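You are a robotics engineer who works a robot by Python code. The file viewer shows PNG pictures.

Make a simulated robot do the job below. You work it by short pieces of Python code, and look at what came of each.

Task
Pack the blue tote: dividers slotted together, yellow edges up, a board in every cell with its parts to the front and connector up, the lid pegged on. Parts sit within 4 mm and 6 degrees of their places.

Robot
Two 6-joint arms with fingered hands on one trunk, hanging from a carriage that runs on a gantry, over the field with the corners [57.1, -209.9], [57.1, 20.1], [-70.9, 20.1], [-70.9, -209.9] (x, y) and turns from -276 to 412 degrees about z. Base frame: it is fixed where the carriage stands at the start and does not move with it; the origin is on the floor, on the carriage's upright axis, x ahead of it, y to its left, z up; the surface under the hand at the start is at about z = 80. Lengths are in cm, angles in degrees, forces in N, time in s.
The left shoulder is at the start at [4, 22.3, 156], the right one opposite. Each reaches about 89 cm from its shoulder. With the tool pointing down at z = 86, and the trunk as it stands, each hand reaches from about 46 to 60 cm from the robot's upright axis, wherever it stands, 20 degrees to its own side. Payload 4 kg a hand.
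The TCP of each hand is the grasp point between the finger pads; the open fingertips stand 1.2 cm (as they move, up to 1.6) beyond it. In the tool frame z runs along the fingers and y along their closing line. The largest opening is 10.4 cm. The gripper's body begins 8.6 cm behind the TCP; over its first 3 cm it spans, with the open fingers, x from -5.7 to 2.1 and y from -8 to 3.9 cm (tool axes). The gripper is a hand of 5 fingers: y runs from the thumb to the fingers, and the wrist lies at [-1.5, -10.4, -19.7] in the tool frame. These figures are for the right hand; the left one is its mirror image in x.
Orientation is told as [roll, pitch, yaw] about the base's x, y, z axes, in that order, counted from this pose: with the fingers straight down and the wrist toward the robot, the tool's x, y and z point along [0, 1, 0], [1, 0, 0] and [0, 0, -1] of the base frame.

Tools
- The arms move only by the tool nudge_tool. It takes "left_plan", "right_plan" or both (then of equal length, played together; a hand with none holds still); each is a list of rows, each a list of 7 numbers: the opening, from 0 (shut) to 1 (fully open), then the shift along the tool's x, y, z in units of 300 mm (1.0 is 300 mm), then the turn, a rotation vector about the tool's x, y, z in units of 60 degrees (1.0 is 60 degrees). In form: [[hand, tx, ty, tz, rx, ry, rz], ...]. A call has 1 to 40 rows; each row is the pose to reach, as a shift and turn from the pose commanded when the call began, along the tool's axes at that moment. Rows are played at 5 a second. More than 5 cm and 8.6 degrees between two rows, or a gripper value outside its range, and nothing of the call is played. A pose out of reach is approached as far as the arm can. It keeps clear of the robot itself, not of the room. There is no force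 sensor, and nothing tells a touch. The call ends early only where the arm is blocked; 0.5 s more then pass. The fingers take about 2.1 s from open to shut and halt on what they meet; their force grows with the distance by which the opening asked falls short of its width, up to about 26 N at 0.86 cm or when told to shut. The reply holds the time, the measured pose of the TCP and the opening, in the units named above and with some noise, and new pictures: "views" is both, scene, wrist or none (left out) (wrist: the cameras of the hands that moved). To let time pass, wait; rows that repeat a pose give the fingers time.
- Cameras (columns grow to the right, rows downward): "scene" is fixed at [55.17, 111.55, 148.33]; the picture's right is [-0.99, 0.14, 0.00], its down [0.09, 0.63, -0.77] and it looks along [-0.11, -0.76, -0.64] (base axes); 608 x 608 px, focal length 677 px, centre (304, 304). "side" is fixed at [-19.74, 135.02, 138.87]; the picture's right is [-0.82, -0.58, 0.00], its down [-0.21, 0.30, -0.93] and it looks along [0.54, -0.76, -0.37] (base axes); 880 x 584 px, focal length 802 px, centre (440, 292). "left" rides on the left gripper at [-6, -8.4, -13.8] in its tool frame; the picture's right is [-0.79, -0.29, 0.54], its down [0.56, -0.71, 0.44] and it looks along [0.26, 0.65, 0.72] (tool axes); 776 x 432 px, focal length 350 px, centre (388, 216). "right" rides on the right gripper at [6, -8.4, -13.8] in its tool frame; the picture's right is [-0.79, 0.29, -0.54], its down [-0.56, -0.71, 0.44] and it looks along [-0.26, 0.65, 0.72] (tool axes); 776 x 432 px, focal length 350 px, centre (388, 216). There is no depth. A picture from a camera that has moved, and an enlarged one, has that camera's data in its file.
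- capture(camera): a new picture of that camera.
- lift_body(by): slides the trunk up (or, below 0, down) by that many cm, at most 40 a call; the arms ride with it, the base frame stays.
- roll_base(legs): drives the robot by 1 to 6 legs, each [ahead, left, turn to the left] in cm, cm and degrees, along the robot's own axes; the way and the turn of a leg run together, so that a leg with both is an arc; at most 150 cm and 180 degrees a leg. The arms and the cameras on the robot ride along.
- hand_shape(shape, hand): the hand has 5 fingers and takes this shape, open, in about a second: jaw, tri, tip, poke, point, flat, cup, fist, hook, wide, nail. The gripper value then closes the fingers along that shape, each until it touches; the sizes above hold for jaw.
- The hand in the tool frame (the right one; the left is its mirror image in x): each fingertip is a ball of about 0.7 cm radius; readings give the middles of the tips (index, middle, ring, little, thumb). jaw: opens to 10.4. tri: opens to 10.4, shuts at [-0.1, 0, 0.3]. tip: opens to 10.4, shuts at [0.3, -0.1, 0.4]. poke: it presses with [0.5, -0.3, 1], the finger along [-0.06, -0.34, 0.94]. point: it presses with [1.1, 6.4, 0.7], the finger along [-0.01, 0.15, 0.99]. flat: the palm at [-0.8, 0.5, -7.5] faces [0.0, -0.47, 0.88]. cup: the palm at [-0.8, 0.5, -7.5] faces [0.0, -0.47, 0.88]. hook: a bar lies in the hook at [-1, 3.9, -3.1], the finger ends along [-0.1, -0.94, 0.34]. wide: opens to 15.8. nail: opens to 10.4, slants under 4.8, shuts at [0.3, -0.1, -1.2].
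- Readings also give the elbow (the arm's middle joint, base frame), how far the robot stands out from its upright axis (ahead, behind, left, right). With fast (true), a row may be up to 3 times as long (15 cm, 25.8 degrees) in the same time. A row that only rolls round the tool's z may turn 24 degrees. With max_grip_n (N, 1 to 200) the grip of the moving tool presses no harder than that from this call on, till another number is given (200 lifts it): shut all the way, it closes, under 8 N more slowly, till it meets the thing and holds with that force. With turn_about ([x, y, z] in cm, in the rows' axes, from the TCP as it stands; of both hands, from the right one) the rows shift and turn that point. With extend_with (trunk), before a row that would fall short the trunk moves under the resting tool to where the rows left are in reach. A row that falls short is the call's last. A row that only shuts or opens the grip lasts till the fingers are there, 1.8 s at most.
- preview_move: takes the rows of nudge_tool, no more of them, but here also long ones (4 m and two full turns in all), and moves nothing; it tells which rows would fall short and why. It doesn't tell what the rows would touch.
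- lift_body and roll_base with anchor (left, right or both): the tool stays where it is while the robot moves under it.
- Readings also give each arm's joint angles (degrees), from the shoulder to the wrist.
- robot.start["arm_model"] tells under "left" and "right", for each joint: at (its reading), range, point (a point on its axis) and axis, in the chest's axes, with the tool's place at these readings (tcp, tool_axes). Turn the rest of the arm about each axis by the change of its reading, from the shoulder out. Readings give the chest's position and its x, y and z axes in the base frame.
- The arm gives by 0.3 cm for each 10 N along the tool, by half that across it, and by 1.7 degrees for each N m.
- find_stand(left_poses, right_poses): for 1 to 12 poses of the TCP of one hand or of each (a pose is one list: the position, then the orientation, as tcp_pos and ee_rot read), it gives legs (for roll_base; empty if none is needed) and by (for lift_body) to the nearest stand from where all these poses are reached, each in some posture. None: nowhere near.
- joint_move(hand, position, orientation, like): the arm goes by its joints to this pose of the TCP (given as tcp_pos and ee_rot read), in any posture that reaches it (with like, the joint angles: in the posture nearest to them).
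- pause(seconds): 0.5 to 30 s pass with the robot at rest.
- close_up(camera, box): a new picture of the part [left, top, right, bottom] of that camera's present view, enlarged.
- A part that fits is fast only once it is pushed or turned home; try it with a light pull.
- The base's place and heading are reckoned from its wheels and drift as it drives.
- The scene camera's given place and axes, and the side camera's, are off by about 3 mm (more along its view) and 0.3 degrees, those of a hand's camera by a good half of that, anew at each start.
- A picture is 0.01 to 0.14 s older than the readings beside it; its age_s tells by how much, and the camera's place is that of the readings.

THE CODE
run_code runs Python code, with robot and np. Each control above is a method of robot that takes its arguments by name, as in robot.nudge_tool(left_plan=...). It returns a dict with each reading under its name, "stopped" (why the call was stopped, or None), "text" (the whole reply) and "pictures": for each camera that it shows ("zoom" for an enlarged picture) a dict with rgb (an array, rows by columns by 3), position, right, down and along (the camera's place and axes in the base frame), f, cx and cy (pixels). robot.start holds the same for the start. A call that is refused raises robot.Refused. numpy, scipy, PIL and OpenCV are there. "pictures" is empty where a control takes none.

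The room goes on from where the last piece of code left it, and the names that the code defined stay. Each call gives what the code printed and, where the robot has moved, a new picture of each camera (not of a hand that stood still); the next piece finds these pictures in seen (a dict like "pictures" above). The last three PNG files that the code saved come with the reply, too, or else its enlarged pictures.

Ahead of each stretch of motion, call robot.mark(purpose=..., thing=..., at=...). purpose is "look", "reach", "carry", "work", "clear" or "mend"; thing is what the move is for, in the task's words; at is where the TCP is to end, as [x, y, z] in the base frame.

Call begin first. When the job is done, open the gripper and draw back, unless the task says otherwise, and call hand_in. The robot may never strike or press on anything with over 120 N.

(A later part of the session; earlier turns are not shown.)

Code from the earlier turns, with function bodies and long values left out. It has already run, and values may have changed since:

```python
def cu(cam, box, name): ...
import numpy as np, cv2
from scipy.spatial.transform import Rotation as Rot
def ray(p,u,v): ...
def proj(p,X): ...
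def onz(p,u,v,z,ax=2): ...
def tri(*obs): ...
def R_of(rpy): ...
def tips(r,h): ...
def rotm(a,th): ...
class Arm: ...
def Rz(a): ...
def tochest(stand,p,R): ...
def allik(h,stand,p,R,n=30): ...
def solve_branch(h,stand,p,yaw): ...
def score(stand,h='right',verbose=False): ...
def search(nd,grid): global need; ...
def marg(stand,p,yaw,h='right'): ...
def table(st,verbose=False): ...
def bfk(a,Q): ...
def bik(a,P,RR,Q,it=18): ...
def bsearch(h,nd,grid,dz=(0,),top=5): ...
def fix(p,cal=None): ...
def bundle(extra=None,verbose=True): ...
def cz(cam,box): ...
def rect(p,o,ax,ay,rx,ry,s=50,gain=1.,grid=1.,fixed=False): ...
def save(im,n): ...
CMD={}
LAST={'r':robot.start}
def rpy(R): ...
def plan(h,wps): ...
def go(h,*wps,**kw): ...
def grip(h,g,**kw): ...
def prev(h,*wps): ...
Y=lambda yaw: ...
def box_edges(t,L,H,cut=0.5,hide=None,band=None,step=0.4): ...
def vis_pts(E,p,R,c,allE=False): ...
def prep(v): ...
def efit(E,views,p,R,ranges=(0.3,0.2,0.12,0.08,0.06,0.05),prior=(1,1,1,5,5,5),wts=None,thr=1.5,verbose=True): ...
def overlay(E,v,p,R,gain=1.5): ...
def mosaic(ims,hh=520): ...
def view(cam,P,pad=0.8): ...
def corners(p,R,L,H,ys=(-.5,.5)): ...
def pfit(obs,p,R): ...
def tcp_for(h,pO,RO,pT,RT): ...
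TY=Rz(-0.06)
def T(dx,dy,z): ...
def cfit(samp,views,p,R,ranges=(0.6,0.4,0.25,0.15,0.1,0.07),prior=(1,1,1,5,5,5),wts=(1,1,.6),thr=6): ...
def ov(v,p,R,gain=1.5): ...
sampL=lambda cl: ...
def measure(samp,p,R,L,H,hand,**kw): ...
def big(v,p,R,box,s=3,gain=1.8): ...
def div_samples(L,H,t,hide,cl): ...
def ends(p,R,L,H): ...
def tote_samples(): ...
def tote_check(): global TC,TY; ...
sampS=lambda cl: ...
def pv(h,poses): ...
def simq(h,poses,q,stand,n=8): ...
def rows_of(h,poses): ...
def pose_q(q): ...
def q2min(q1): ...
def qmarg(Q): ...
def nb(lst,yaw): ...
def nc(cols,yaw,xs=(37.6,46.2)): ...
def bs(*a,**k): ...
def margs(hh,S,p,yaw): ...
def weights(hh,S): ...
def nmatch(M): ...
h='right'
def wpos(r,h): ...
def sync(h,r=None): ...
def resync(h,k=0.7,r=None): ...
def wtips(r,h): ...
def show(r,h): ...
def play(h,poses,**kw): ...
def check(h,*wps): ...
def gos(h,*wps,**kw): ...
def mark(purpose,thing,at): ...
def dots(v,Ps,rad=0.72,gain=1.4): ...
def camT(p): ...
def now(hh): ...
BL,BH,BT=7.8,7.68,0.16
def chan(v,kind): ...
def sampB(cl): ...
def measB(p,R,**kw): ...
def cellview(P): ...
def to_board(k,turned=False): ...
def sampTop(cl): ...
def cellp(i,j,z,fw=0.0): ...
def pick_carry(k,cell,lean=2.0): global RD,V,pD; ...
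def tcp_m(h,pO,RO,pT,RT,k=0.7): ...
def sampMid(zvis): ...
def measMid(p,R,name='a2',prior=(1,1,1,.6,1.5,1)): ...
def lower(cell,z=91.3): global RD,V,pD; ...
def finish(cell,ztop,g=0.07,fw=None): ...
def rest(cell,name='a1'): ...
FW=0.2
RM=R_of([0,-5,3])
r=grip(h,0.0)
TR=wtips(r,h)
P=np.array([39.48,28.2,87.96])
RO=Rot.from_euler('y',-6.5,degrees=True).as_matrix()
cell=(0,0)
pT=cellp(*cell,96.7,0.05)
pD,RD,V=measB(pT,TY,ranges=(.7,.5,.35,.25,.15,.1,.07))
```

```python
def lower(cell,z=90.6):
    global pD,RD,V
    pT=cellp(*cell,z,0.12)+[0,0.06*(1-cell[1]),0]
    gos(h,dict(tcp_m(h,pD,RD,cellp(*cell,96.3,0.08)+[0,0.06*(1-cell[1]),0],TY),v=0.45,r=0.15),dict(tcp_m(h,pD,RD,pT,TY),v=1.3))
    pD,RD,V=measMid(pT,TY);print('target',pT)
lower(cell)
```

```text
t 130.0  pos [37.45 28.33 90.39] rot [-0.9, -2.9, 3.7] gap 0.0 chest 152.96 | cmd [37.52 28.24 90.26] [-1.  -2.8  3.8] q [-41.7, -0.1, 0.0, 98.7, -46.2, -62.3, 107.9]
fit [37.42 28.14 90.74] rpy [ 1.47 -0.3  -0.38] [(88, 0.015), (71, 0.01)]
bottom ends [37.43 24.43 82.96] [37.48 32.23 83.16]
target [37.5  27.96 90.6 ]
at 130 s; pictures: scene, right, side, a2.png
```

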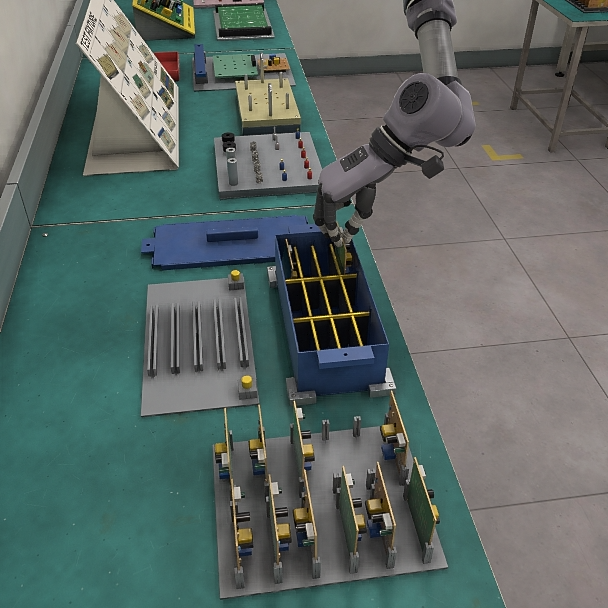

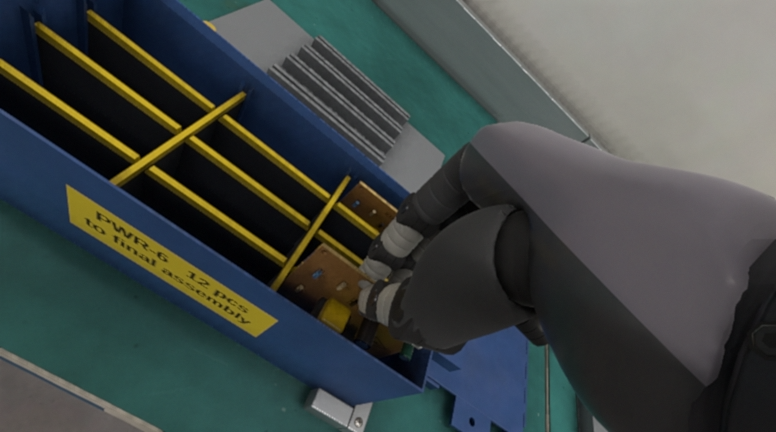

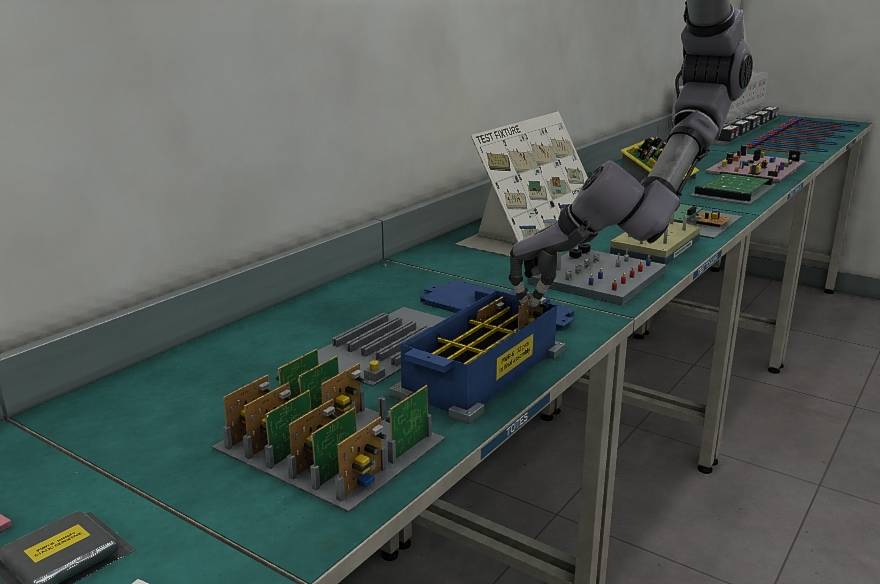

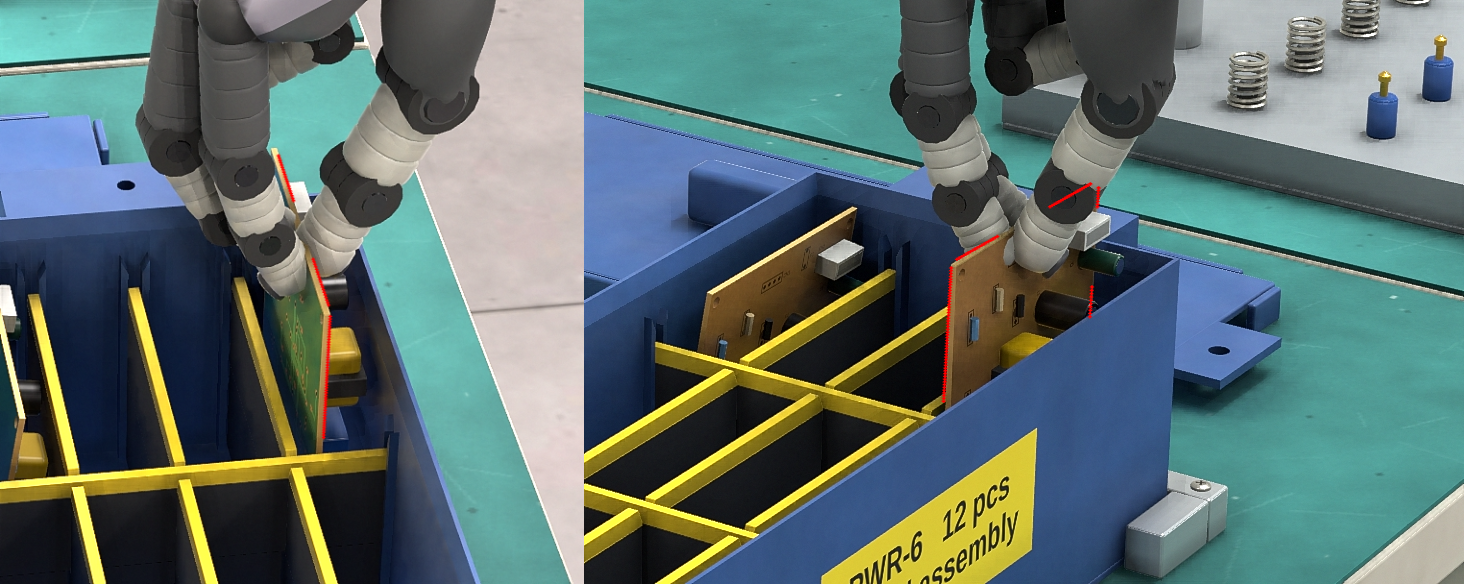

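```python
def measMid(p,R,name='a2',prior=(1,1,1,.02,.02,.02)):
    V=[view(c,[p+[0,0,-2]],5.5) for c in('scene','side')]
    p,R=cfit(sampMid(min(p[2]-86.6,2.0)),V,p,R,wts=(1,1),ranges=(.35,.25,.15,.1,.07),prior=prior);save(mosaic([ov(v,p,R) for v in V],584),name);ends(p,R,BL,BH);return p,R,V
pD,RD,V=measMid(cellp(*cell,90.7,0.15),TY)
def finish(cell,ztop=87.97,g=0.06,fw=None,back=0.0):
    r=gos(h,dict(tcp_for(h,pD,RD,cellp(*cell,ztop,FW if fw is None else fw),TY),v=0.7))
    V=cellview(cellp(*cell,88.0));save(np.clip(mosaic([v['rgb'] for v in V],584)*1.4,0,255).astype(np.uint8),'a3')
    if abs(wpos(r,h)[2]-CMD[h][0][2])>0.4: raise RuntimeError('held up')
    cfit(sampMid(1.5),V,cellp(*cell,88.01,FW),TY,wts=(1,1),ranges=(.25,.15,.1,.07),prior=(1,1,1,.02,.02,.02));print('wanted',cellp(*cell,88.01,FW))
    mark('clear','board',CMD[h][0]+[0,0,3.6]);play(h,[(CMD[h][0]+[back,0,0],CMD[h][1],g)])
finish(cell,back=0.15)
```

```text
fit [37.44 28.15 90.79] rpy [ 0.   -0.   -0.06] [(63, 0.009), (43, 0.009)]
bottom ends [37.44 24.25 83.11] [37.45 32.05 83.11]
t 131.4  pos [37.52 28.02 87.59] rot [-1.0, -2.9, 3.7] gap 0.0 chest 152.98 | cmd [37.5  28.   87.44] [-1.  -2.8  3.8] q [-39.7, 0.3, 0.0, 92.0, -47.9, -59.1, 112.0]
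fit [37.51 27.84 88.07] rpy [ 0.   -0.   -0.07] [(56, 0.017), (36, 0.017)]
wanted [37.42 27.9  88.01]
t 132.1  pos [37.65 28.   87.4 ] rot [-0.9, -2.8, 3.6] gap 0.12 chest 152.96 | cmd [37.65 28.   87.44] [-1.  -2.8  3.8] q [-39.6, 0.7, 0.0, 91.6, -47.5, -58.9, 112.2]
at 132 s; pictures: scene, right, side, a2.png, a3.png
```

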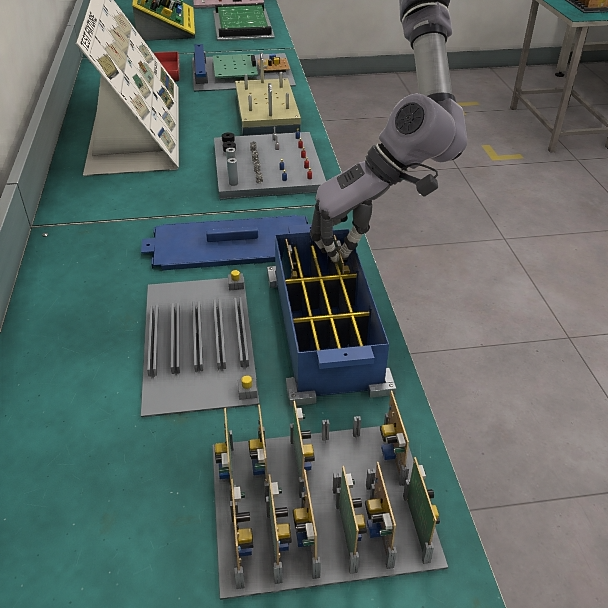

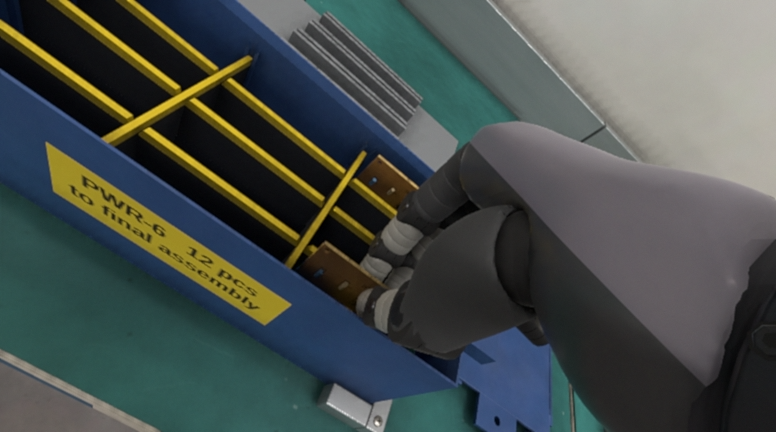

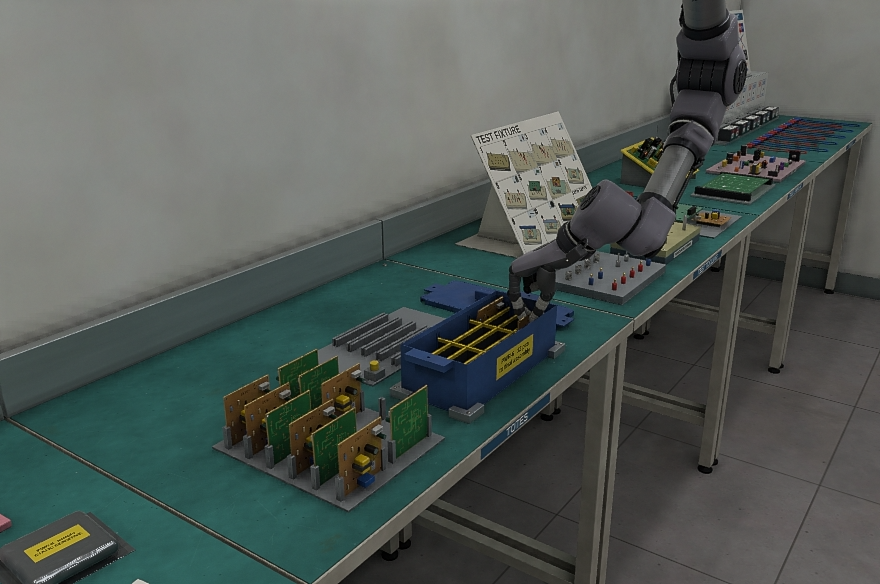

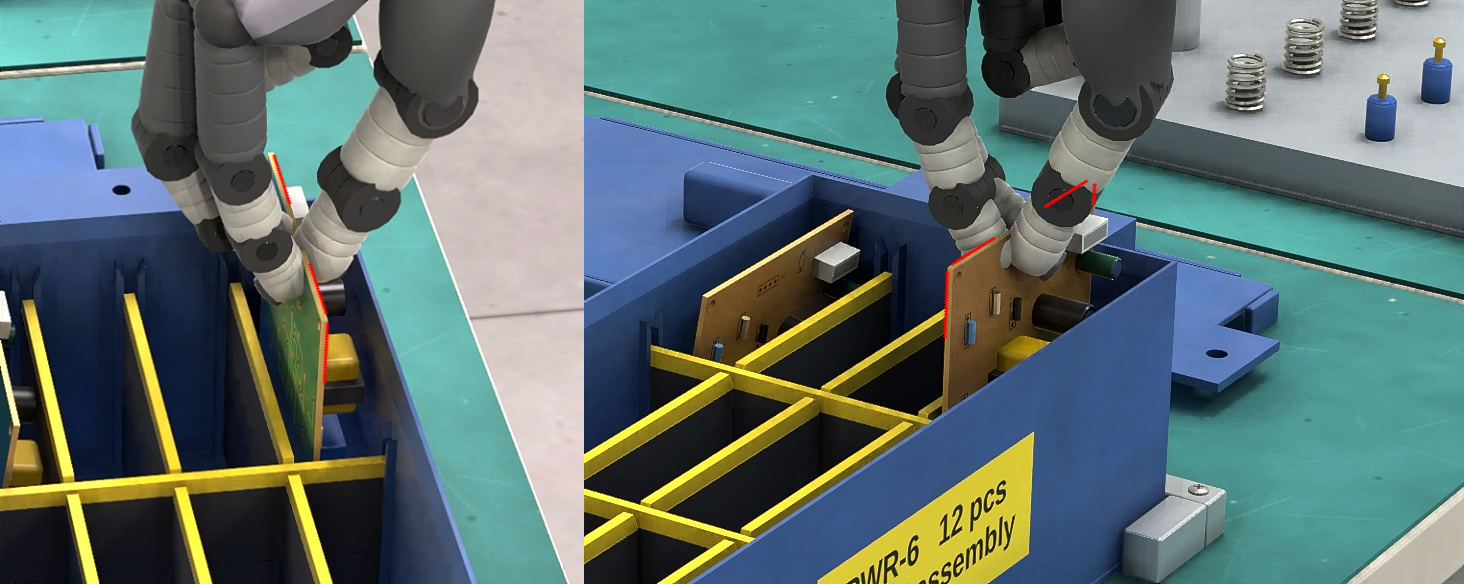

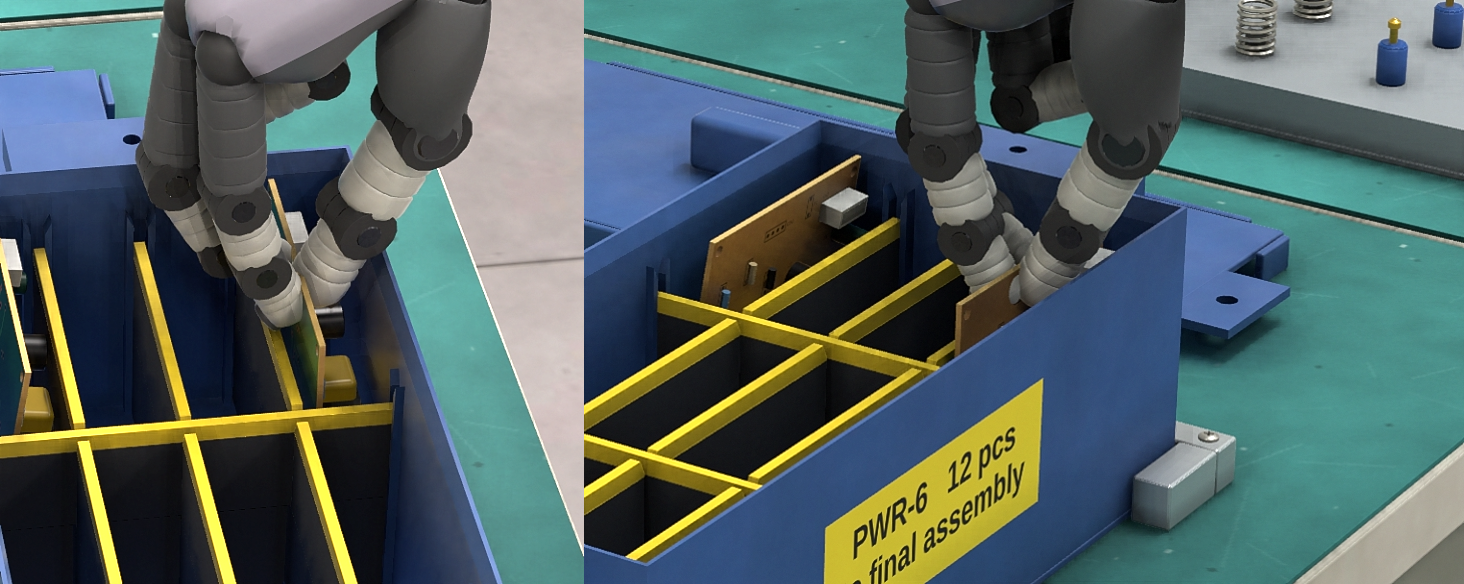

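```python
r=grip(h,0.06);print(r['right_fingertips'])
V=cellview(cellp(*cell,88.0));save(np.clip(mosaic([v['rgb'] for v in V],584)*1.4,0,255).astype(np.uint8),'a3')
GO=np.array([0.03,0.1,-0.3])
if r['right_finger_gap']>0.35:
    k=(0,2);r=to_board(k)
    pR,RR=rest(cell)
```

```text
t 132.6  pos [37.84 27.98 87.43] rot [-0.9, -2.8, 3.6] gap 0.73 chest 152.96 | cmd [37.65 28.   87.44] [-1.  -2.8  3.8] q [-39.6, 0.7, 0.0, 91.6, -47.5, -58.9, 112.2]
[[0.56, 1.07, 0.21], [-1.01, 0.91, 0.27], [-2.65, -0.38, -6.58], [-4.34, -0.63, -7.07], [-0.01, -0.89, 0.26]]
t 135.8  pos [48.75 61.62 89.66] rot [-0.3, -3.2, 3.1] gap 1.23 chest 152.97 | cmd [48.64 61.82 89.56] [ 0. -3.  3.] q [15.8, 9.4, 0.0, 47.6, -35.2, -62.7, 98.6]
fit [36.87 27.83 88.07] rpy [  0.23 -11.24  -0.69] [(69, 0.01), (69, 0.004)]
bottom ends [38.32 23.95 80.52] [38.41 31.74 80.55]
cell (0, 0) top rel. to centred upright [-0.76 -0.07  0.06]
at 136 s; pictures: scene, right, side, a3.png, a1.png
```

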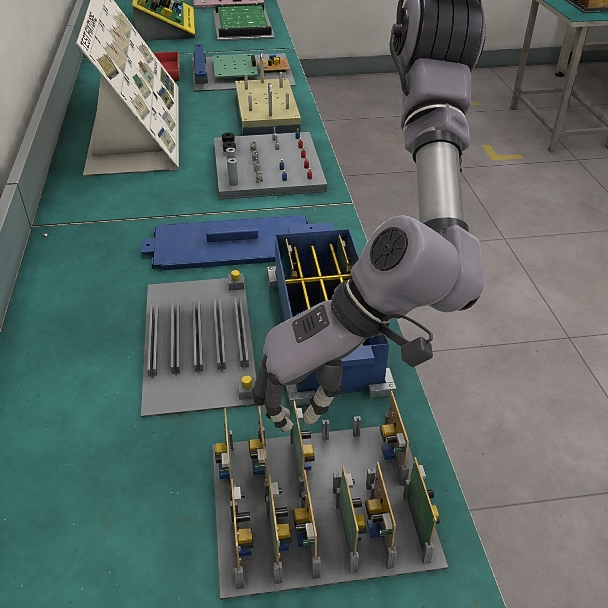

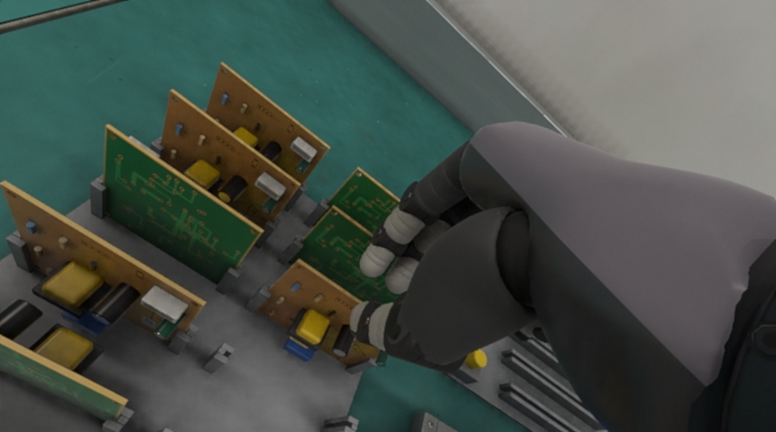

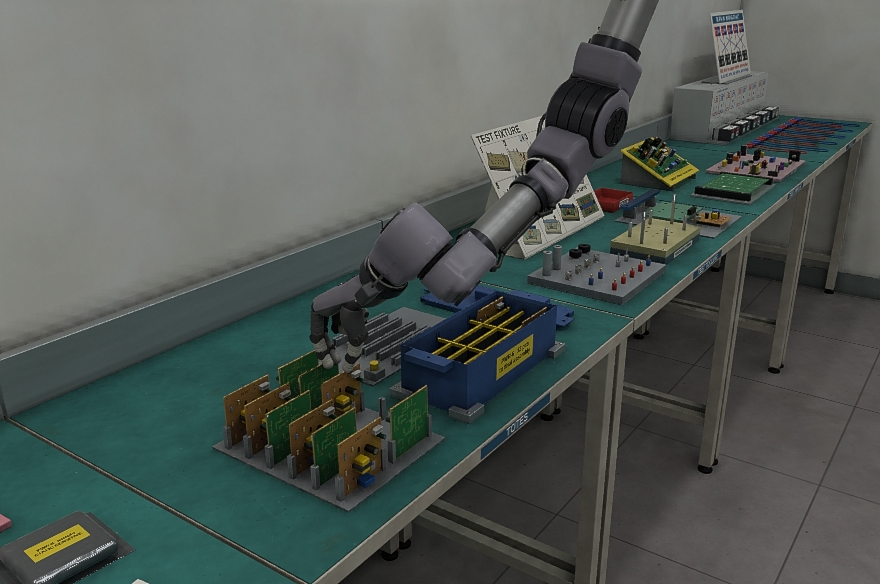

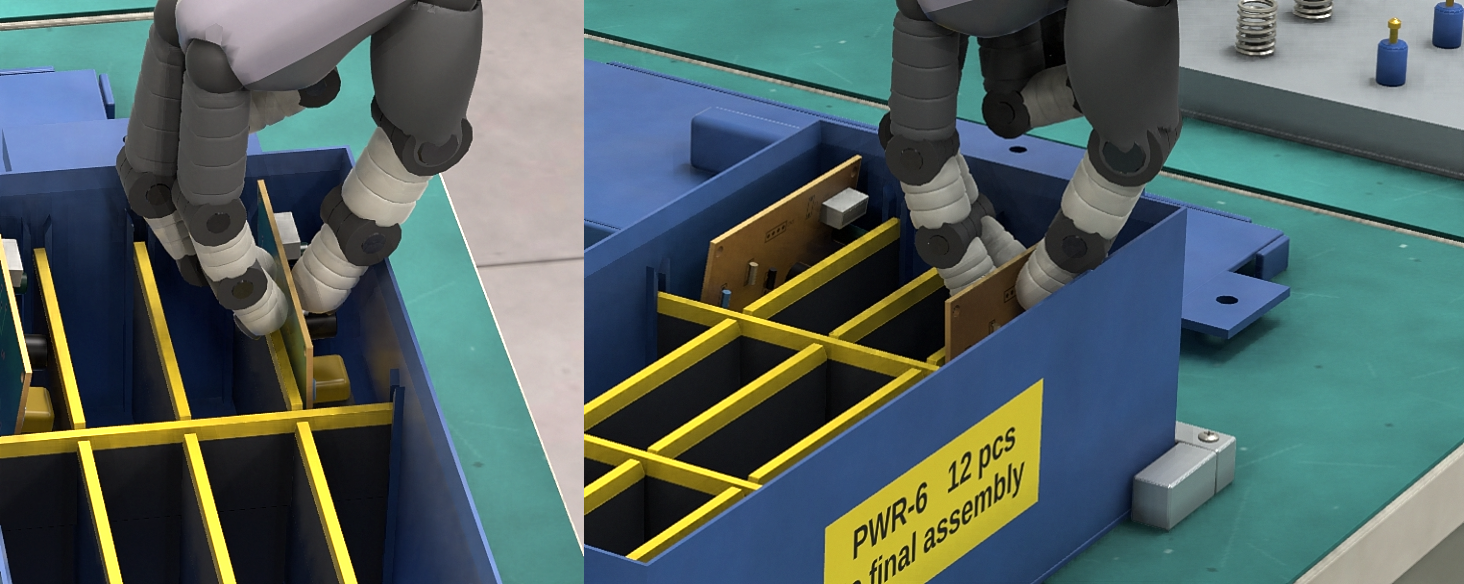

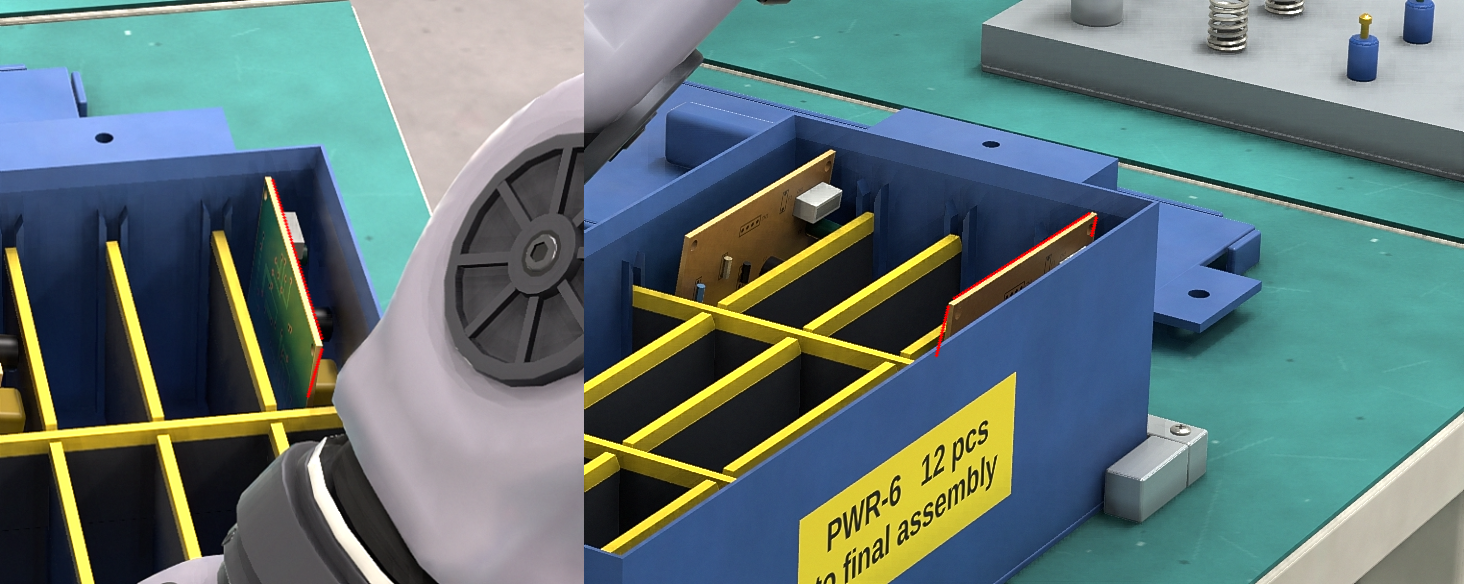

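```python
def tanc(v):
    a=v['rgb'].astype(np.float32);return a[...,0]
def lean(cell,name=None,verbose=True):
    """top corners from the bright top edge, lean from the bright near edge, both in the scene camera"""
    P=cellp(*cell,88.03,0.75);v=view('scene',[P+[0,1,-1]],4.0);f=fix(v);a=v['rgb'].astype(np.float32)
    ch=cv2.GaussianBlur(np.clip(a[...,0]-np.maximum(a[...,1]*0.9,0),0,None)*np.clip((a[...,2]/(a[...,0]+1)-0.2)/0.12,0,1),(0,0),0.7)
    def centre(Q,w=0.45):
        xs=np.arange(-w,w,0.01);uv=(proj(f,Q+np.outer(xs,[1,0,0]))-0.5).astype(np.float32)
        pr=cv2.remap(ch,uv[None,:,0],uv[None,:,1],cv2.INTER_LINEAR)[0];j=np.argmax(np.convolve(pr,np.ones(15),'same'));m=(abs(xs-xs[j])<0.15)&(pr>0.5*pr[j])
        return (Q[0]+xs[m].mean(),pr[j],m.sum()*0.01) if m.any() else (np.nan,0,0)
    ys=np.arange(-3.3,3.31,0.3);top=np.array([centre(P+[0,y,0]) for y in ys]);ok=top[:,1]>0.4*np.median(top[:,1]);c=np.polyfit(ys[ok],top[ok,0],1)
    # near top corner: where the top edge ends
    yy=np.arange(3.0,5.0,0.02);uv=(proj(f,np.c_[np.polyval(c,yy),P[1]+yy,np.full(len(yy),88.03)])-0.5).astype(np.float32)
    br=cv2.remap(a[...,0],uv[None,:,0],uv[None,:,1],cv2.INTER_LINEAR)[0];yn=yy[np.argmax(br<0.82*np.median(br[:20]))];xn=np.polyval(c,yn)
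    zs=np.arange(0.25,1.75,0.08);ed=np.array([centre(np.array([xn+0.09*z,P[1]+yn,88.03-z]),0.3) for z in zs]);ok2=(ed[:,1]>0.3*np.median(ed[:,1]))&(ed[:,2]>0.08)
    d=np.polyfit(zs[ok2],ed[ok2,0],1);rms=np.std(np.polyval(d,zs[ok2])-ed[ok2,0])
    out=dict(top=c[1]-cellp(*cell,88)[0],y=P[1]+yn-3.9-cellp(*cell,88)[1],yaw=-np.degrees(c[0]),lean=np.degrees(np.arctan(d[0])),rms=rms*100)
    if verbose: print(cell,{k:round(float(x),2) for k,x in out.items()})
    if name:
        im=rect(v,[0,P[1]+yn,0],[1,0,0],[0,0,1],(xn+1.6,xn-1.6),(88.6,85.4),s=150,gain=2.0,grid=0.5)
        for th,col in((0,(255,255,255)),(6,(255,0,0))):
            cv2.line(im,(240,int(.57*150)),(int(240-150*2.6*np.tan(np.radians(th))),480),col,1,cv2.LINE_AA)
        out['im']=im
    return out
o1=lean((0,0),'x');o2=lean((3,0),'x');save(np.hstack([o1['im'],o2['im']]),'a1')
```

```text
(0, 0) {'top': -0.73, 'y': -0.04, 'yaw': -0.8, 'lean': 2.53, 'rms': 8.08}
(3, 0) {'top': -0.95, 'y': 0.0, 'yaw': 0.19, 'lean': 4.86, 'rms': 10.11}
at 136 s; pictures: a1.png
```

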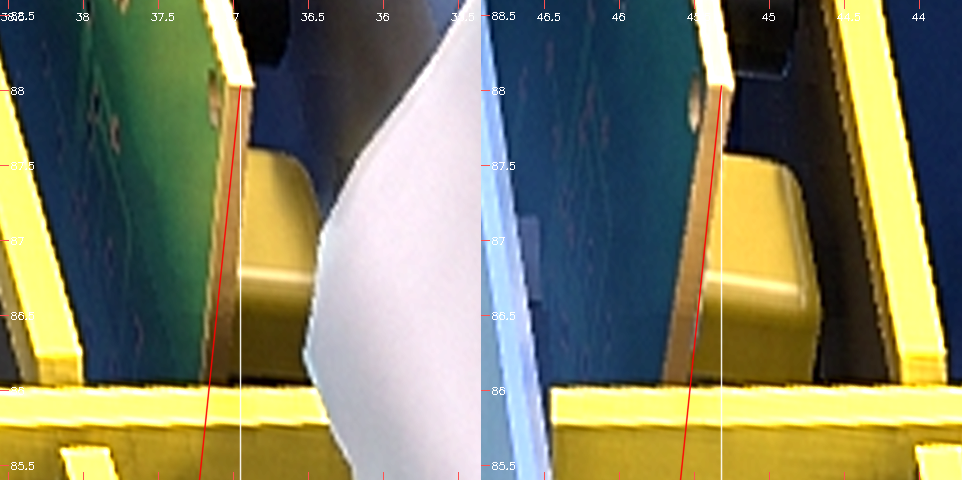

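```python
def lean(cell,im=True):
    P=cellp(*cell,88.03,0.7);v=view('scene',[P+[0,1,-1]],4.0);f=fix(v);a=cv2.GaussianBlur(v['rgb'].astype(np.float32),(0,0),0.6)
    red=a[...,0];rg=(a[...,0]-a[...,1])/(a[...,0]+a[...,1]+10)
    def prof(ch,Q,xs):
        uv=(proj(f,Q+np.outer(xs,[1,0,0]))-0.5).astype(np.float32);return cv2.remap(ch,uv[None,:,0],uv[None,:,1],cv2.INTER_LINEAR)[0]
    tan=np.minimum(red,a[...,2]*2.6)*(rg>0.03)
    ys=np.arange(-3.3,3.31,0.3);xs=np.arange(-.6,.6,0.01);top=[]
    for y in ys:
        pr=np.convolve(prof(tan,P+[0,y,0],xs),np.ones(15)/15,'same');top.append((P[0]+xs[pr.argmax()],pr.max()))
    top=np.array(top);ok=top[:,1]>0.6*np.median(top[:,1])
    for it in range(3):
        c=np.polyfit(ys[ok],top[ok,0],1);e=abs(np.polyval(c,ys)-top[:,0]);ok&=e<max(0.03,2*np.median(e))
    yy=np.arange(3.0,5.0,0.02);uv=(proj(f,np.c_[np.polyval(c,yy),P[1]+yy,np.full(len(yy),88.03)])-0.5).astype(np.float32)
    br=cv2.remap(red,uv[None,:,0],uv[None,:,1],cv2.INTER_LINEAR)[0];yn=yy[np.argmax(br<0.85*np.median(br[:20]))];xn=np.polyval(c,yn)
    zs=np.arange(0.45,1.65,0.06);xs=np.arange(-.05,.5,0.01);ed=[]
    for z in zs:
        g=-np.gradient(np.convolve(prof(rg,np.array([xn,P[1]+yn,88.03-z]),xs),np.ones(5)/5,'same'));g[:3]=0;g[-3:]=0;ed.append(xs[g.argmax()]-0.08)
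    ed=np.array(ed);sl=np.median(ed/zs);d=np.polyfit(zs,ed,1)
    o=dict(top=c[1]-cellp(*cell,88)[0],y=P[1]+yn-3.9-cellp(*cell,88)[1],yaw=-np.degrees(c[0]),lean_edge=np.degrees(np.arctan(d[0])),lean_corner=np.degrees(np.arctan(sl)))
    o['lean_from_top']=np.degrees(np.arctan((-o['top']-0.39)/3.8))
    print(cell,{k:round(float(x),2) for k,x in o.items()})
    I=rect(v,[0,P[1]+yn,0],[1,0,0],[0,0,1],(xn+1.2,xn-1.2),(88.6,85.4),s=150,gain=2.0,grid=0)
    for th,col in((0,(255,255,255)),(6,(255,0,0))): cv2.line(I,(168,int(.57*150)),(int(168-150*2.63*np.tan(np.radians(th))),480),col,1,cv2.LINE_AA)
    cv2.putText(I,str(cell),(5,20),0,0.6,(255,255,255),1);return I
save(np.hstack([lean((0,0)),lean((3,0))]),'a3')
FW=0.27
cell=(1,0);pick_carry(k,cell)
```

```text
(0, 0) {'top': -0.73, 'y': -0.06, 'yaw': -0.78, 'lean_edge': 5.22, 'lean_corner': 6.59, 'lean_from_top': 5.09}
(3, 0) {'top': -0.95, 'y': 0.0, 'yaw': 0.21, 'lean_edge': 8.73, 'lean_corner': 10.91, 'lean_from_top': 8.38}
t 136.9  pos [48.76 61.72 87.81] rot [-0.2, -3.2, 3.1] gap 1.23 chest 152.96 | cmd [48.64 61.82 87.86] [-0. -3.  3.] q [18.4, 9.0, 0.0, 39.8, -37.6, -58.5, 102.2]
t 138.1  pos [48.77 61.71 87.8 ] rot [-0.2, -3.2, 3.1] gap 0.0 chest 152.96 | cmd [48.64 61.82 87.86] [-0. -3.  3.] q [18.3, 9.0, 0.0, 39.8, -37.6, -58.5, 102.2]
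t 141.8  pos [40.64 28.19 96.26] rot [-0.1, -5.0, 2.9] gap 0.0 chest 152.96 | cmd [40.57 27.94 96.37] [-0.2 -5.   3. ] q [-46.6, 5.0, 0.0, 111.0, -41.8, -69.1, 105.5]
fit [40.34 27.98 96.7 ] rpy [ 0.78  0.23 -0.87] [(110, 0.016), (105, 0.015)]
bottom ends [40.25 24.19 88.97] [40.37 31.98 89.08]
target [40.46 27.9  96.7 ]
at 142 s; pictures: scene, right, side, a3.png, a1.png
```

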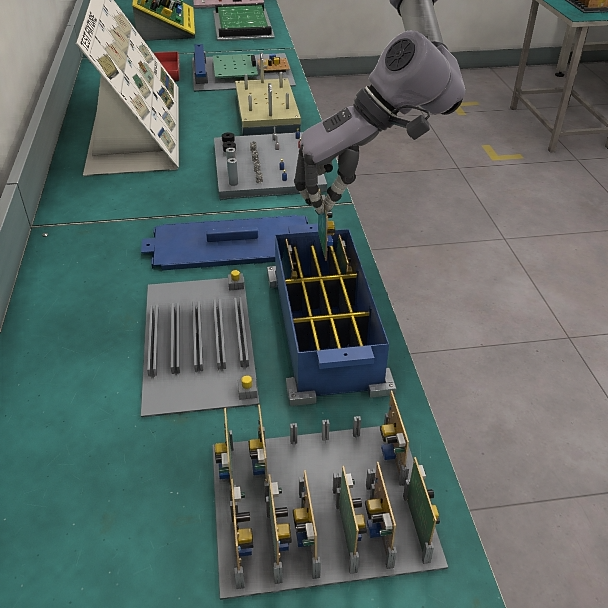

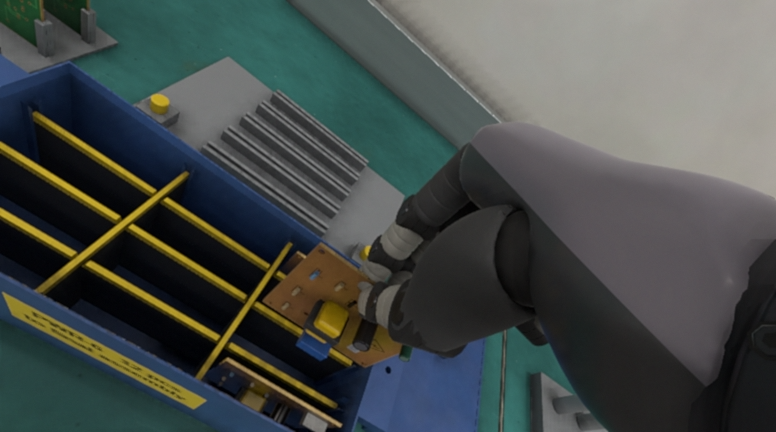

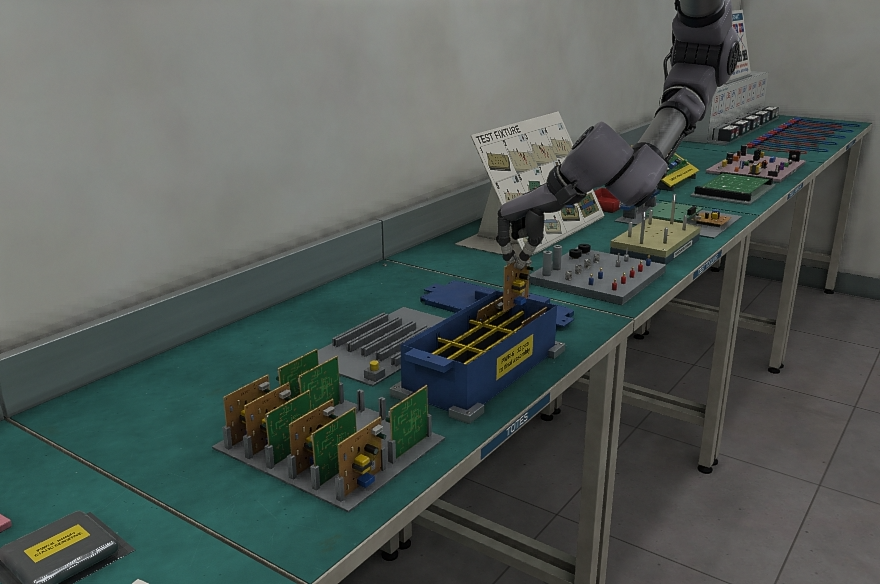

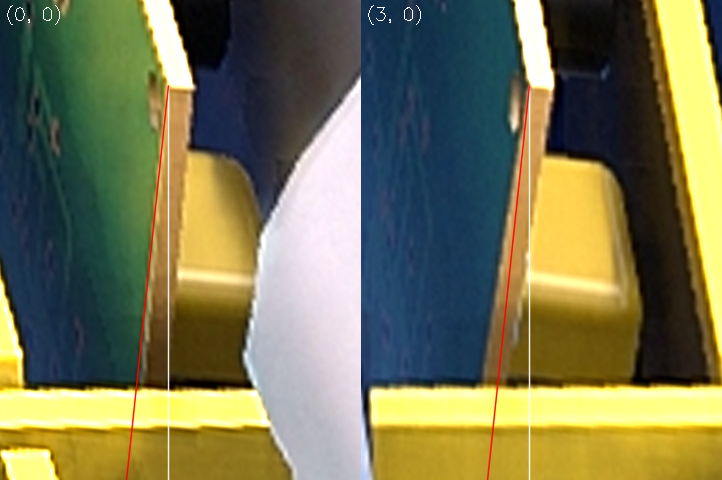

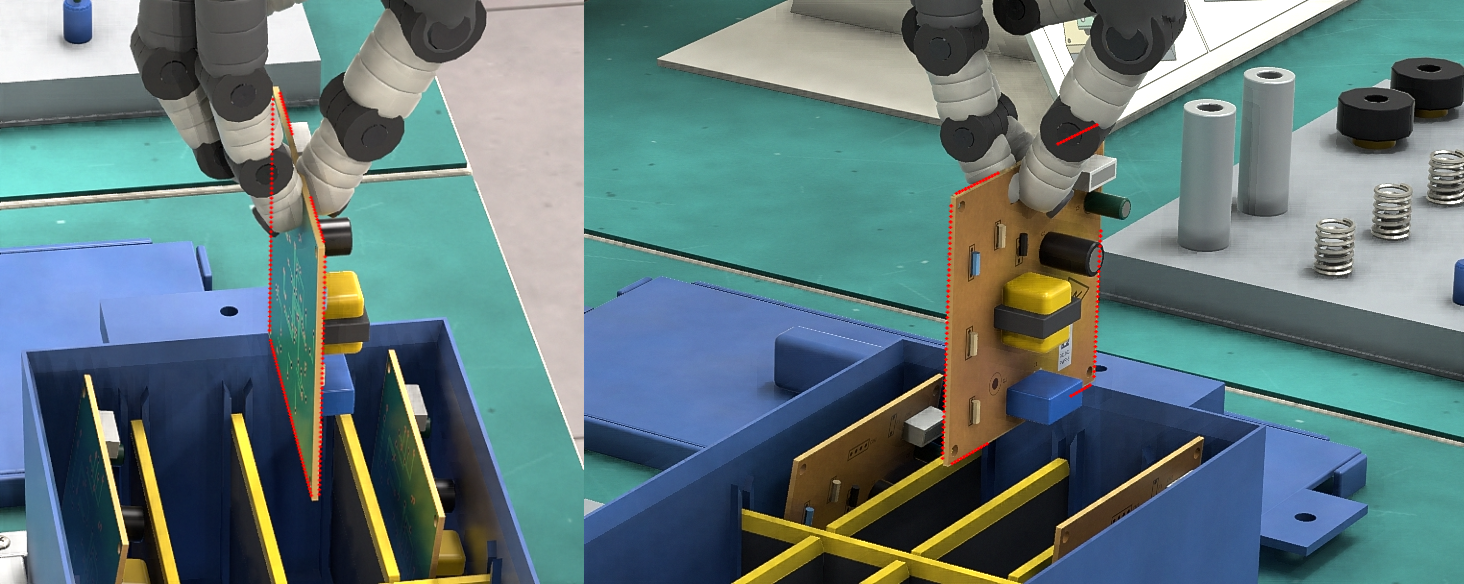

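```python
def finish(cell,ztop=87.97,g=0.075,fw=None,back=0.0):
    fw=FW if fw is None else fw
    r=gos(h,dict(tcp_for(h,pD,RD,cellp(*cell,ztop,fw),TY),v=0.7))
    V=cellview(cellp(*cell,88.0))
    p,R=cfit(sampMid(1.5),V,cellp(*cell,88.01,fw),TY,wts=(1,1),ranges=(.25,.15,.1,.07),prior=(1,1,1,.02,.02,.02));print('wanted',cellp(*cell,88.01,fw))
    save(mosaic([ov(v,p,R) for v in V],584),'a3')
    if abs(wpos(r,h)[2]-CMD[h][0][2])>0.4 or p[2]>88.2: raise RuntimeError('held up')
    mark('clear','board',CMD[h][0]+[0,0,3.6]);grip(h,g)
lower(cell);finish(cell)
```

```text
t 143.7  pos [40.49 28.36 90.11] rot [-1.0, -5.3, 3.8] gap 0.0 chest 152.96 | cmd [40.67 28.1  90.19] [-1.  -5.2  3.9] q [-41.3, 4.2, 0.0, 96.4, -45.4, -62.3, 111.0]
fit [40.41 28.16 90.54] rpy [ 0.   -0.   -0.06] [(63, 0.014), (43, 0.007)]
bottom ends [40.41 24.26 82.86] [40.42 32.06 82.86]
target [40.39 27.96 90.6 ]
t 145.6  pos [40.58 27.99 87.64] rot [-1.0, -5.3, 3.8] gap 0.0 chest 152.97 | cmd [40.51 27.83 87.62] [-1.  -5.2  3.9] q [-39.1, 3.9, 0.0, 90.0, -47.5, -59.2, 114.4]
fit [40.33 28.01 88.06] rpy [ 0.   -0.   -0.06] [(56, 0.01), (35, 0.011)]
wanted [40.24 27.9  88.01]
t 147.1  pos [40.46 27.96 87.48] rot [-1.0, -5.3, 3.8] gap 0.77 chest 152.96 | cmd [40.51 27.83 87.62] [-1.  -5.2  3.9] q [-39.1, 3.9, 0.0, 89.8, -47.5, -59.1, 114.5]
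at 147 s; pictures: scene, right, side, a2.png, a3.png
```

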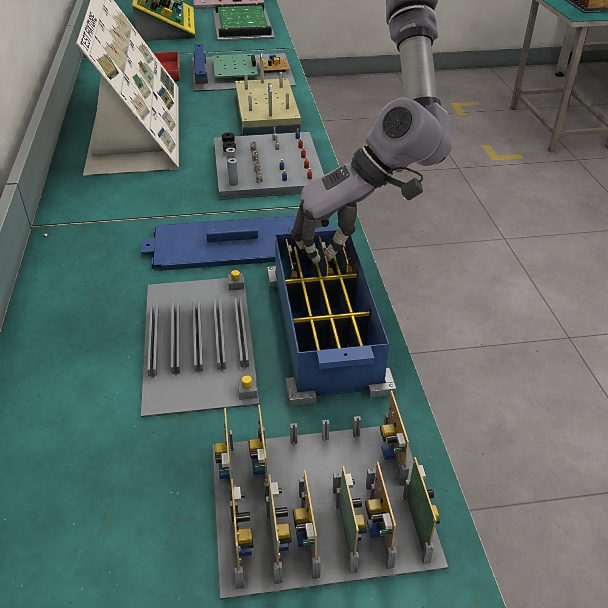

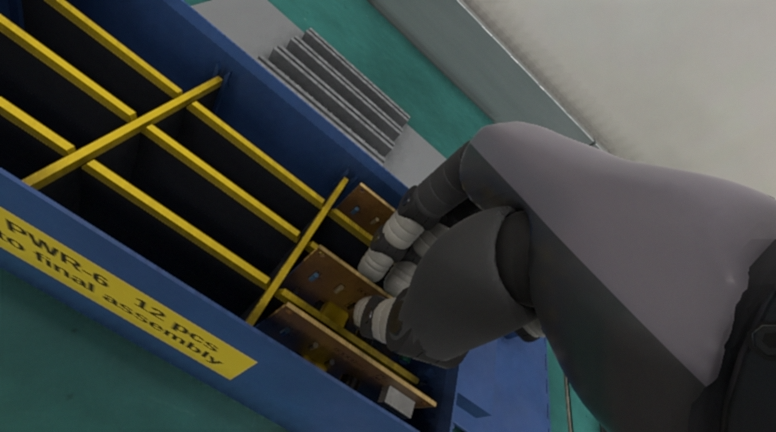

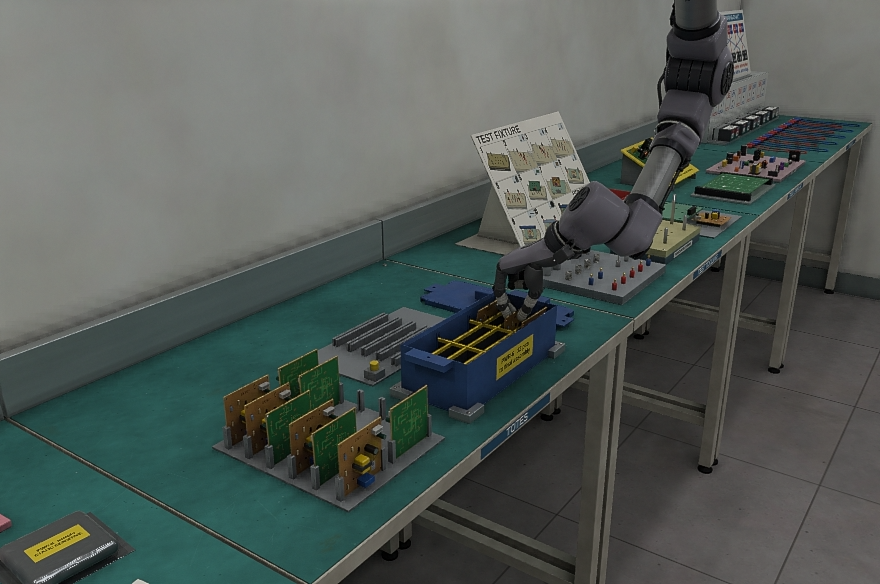

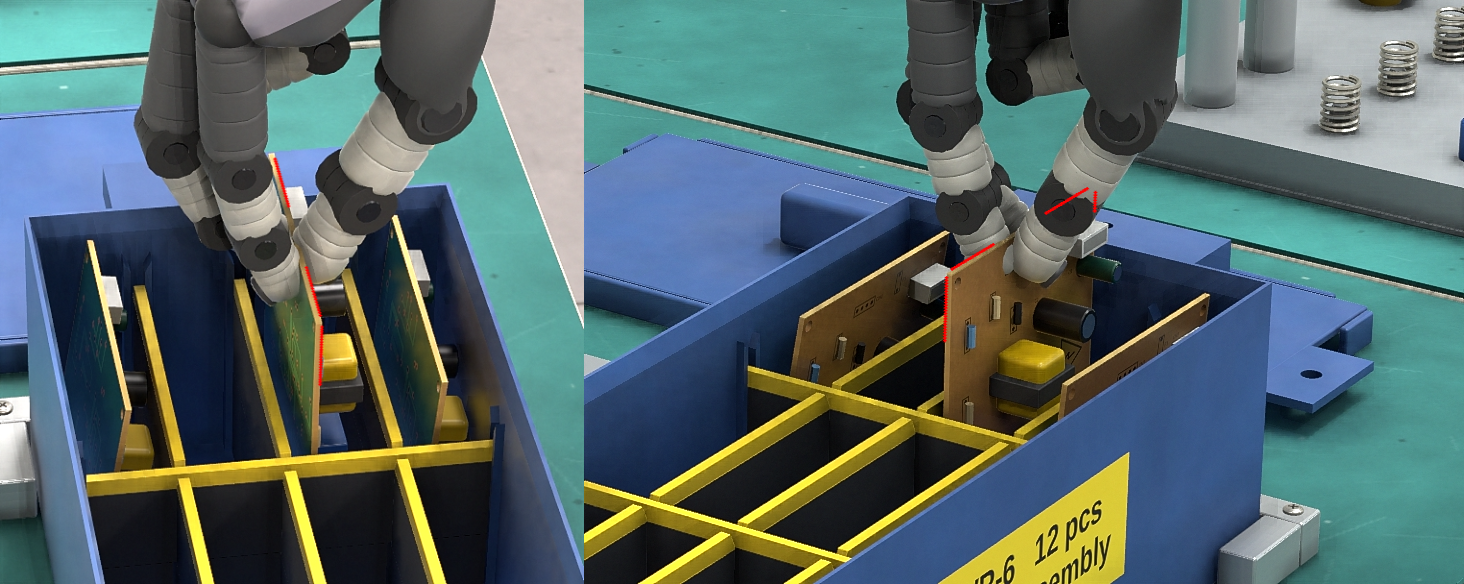

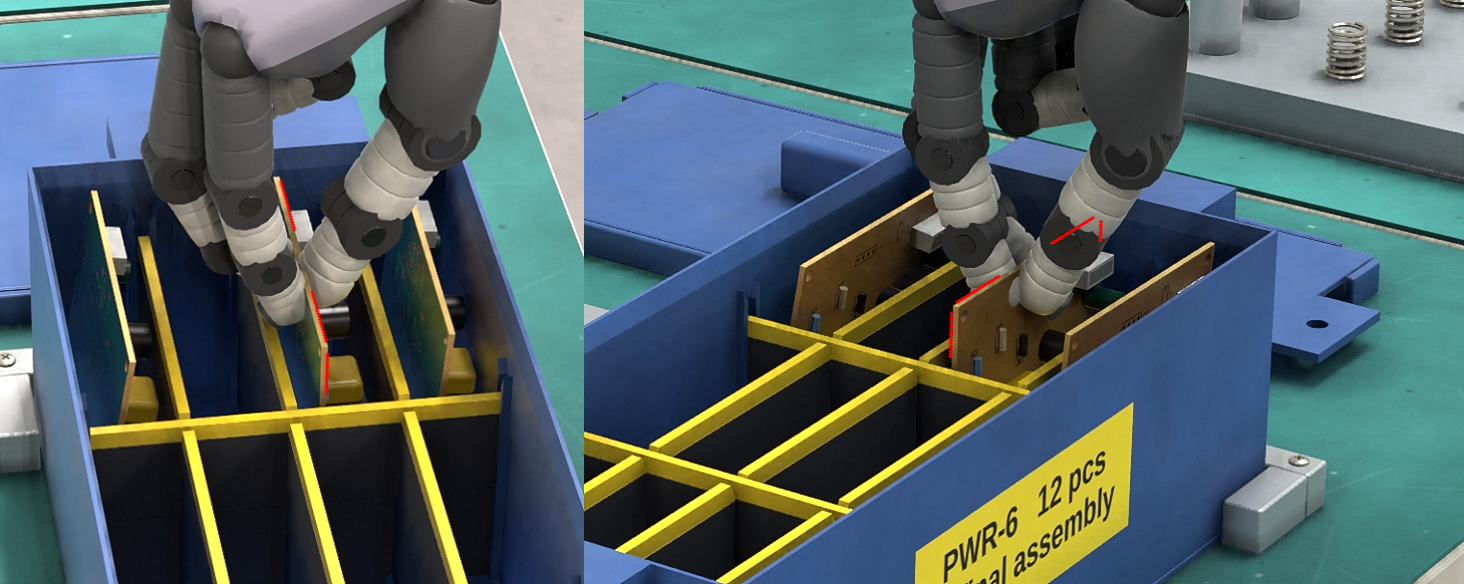

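```python
GO=np.array([0.0,0.1,-0.2])
k=(0,1);r=to_board(k)
save(lean((1,0)),'a3')
cell=(3,1);pick_carry(k,cell)
```

```text
t 150.4  pos [52.9  61.94 89.75] rot [-0.2, -3.0, 2.7] gap 1.29 chest 152.97 | cmd [52.82 61.82 89.66] [ 0. -3.  3.] q [19.2, 13.1, 0.0, 41.2, -32.3, -58.6, 97.7]
(1, 0) {'top': -0.73, 'y': -0.9, 'yaw': -0.15, 'lean_edge': -2.71, 'lean_corner': 8.48, 'lean_from_top': 5.1}
t 151.5  pos [52.74 62.03 87.77] rot [-0.1, -3.0, 2.7] gap 1.29 chest 152.96 | cmd [52.82 61.82 87.96] [-0. -3.  3.] q [22.2, 12.6, 0.0, 32.2, -35.4, -53.6, 101.8]
t 153.4  pos [52.76 62.01 87.78] rot [-0.2, -3.1, 2.7] gap 0.01 chest 152.96 | cmd [52.82 61.82 87.96] [-0. -3.  3.] q [22.1, 12.6, 0.0, 32.2, -35.5, -53.6, 101.8]
t 160.0  pos [46.09 36.7  96.22] rot [-0.4, -5.2, -177.0] gap 0.01 chest 152.96 | cmd [46.26 36.52 96.41] [  -0.2   -5.  -177.1] q [-24.7, 55.3, 0.0, 88.5, 99.6, -75.3, -112.7]
fit [46.22 37.1  96.62] rpy [ 0.01 -1.96  0.19] [(80, 0.022), (112, 0.005)]
bottom ends [46.49 33.2  88.94] [46.47 41.   88.94]
target [46.24 36.71 96.7 ]
at 160 s; pictures: scene, right, side, a3.png, a1.png
```

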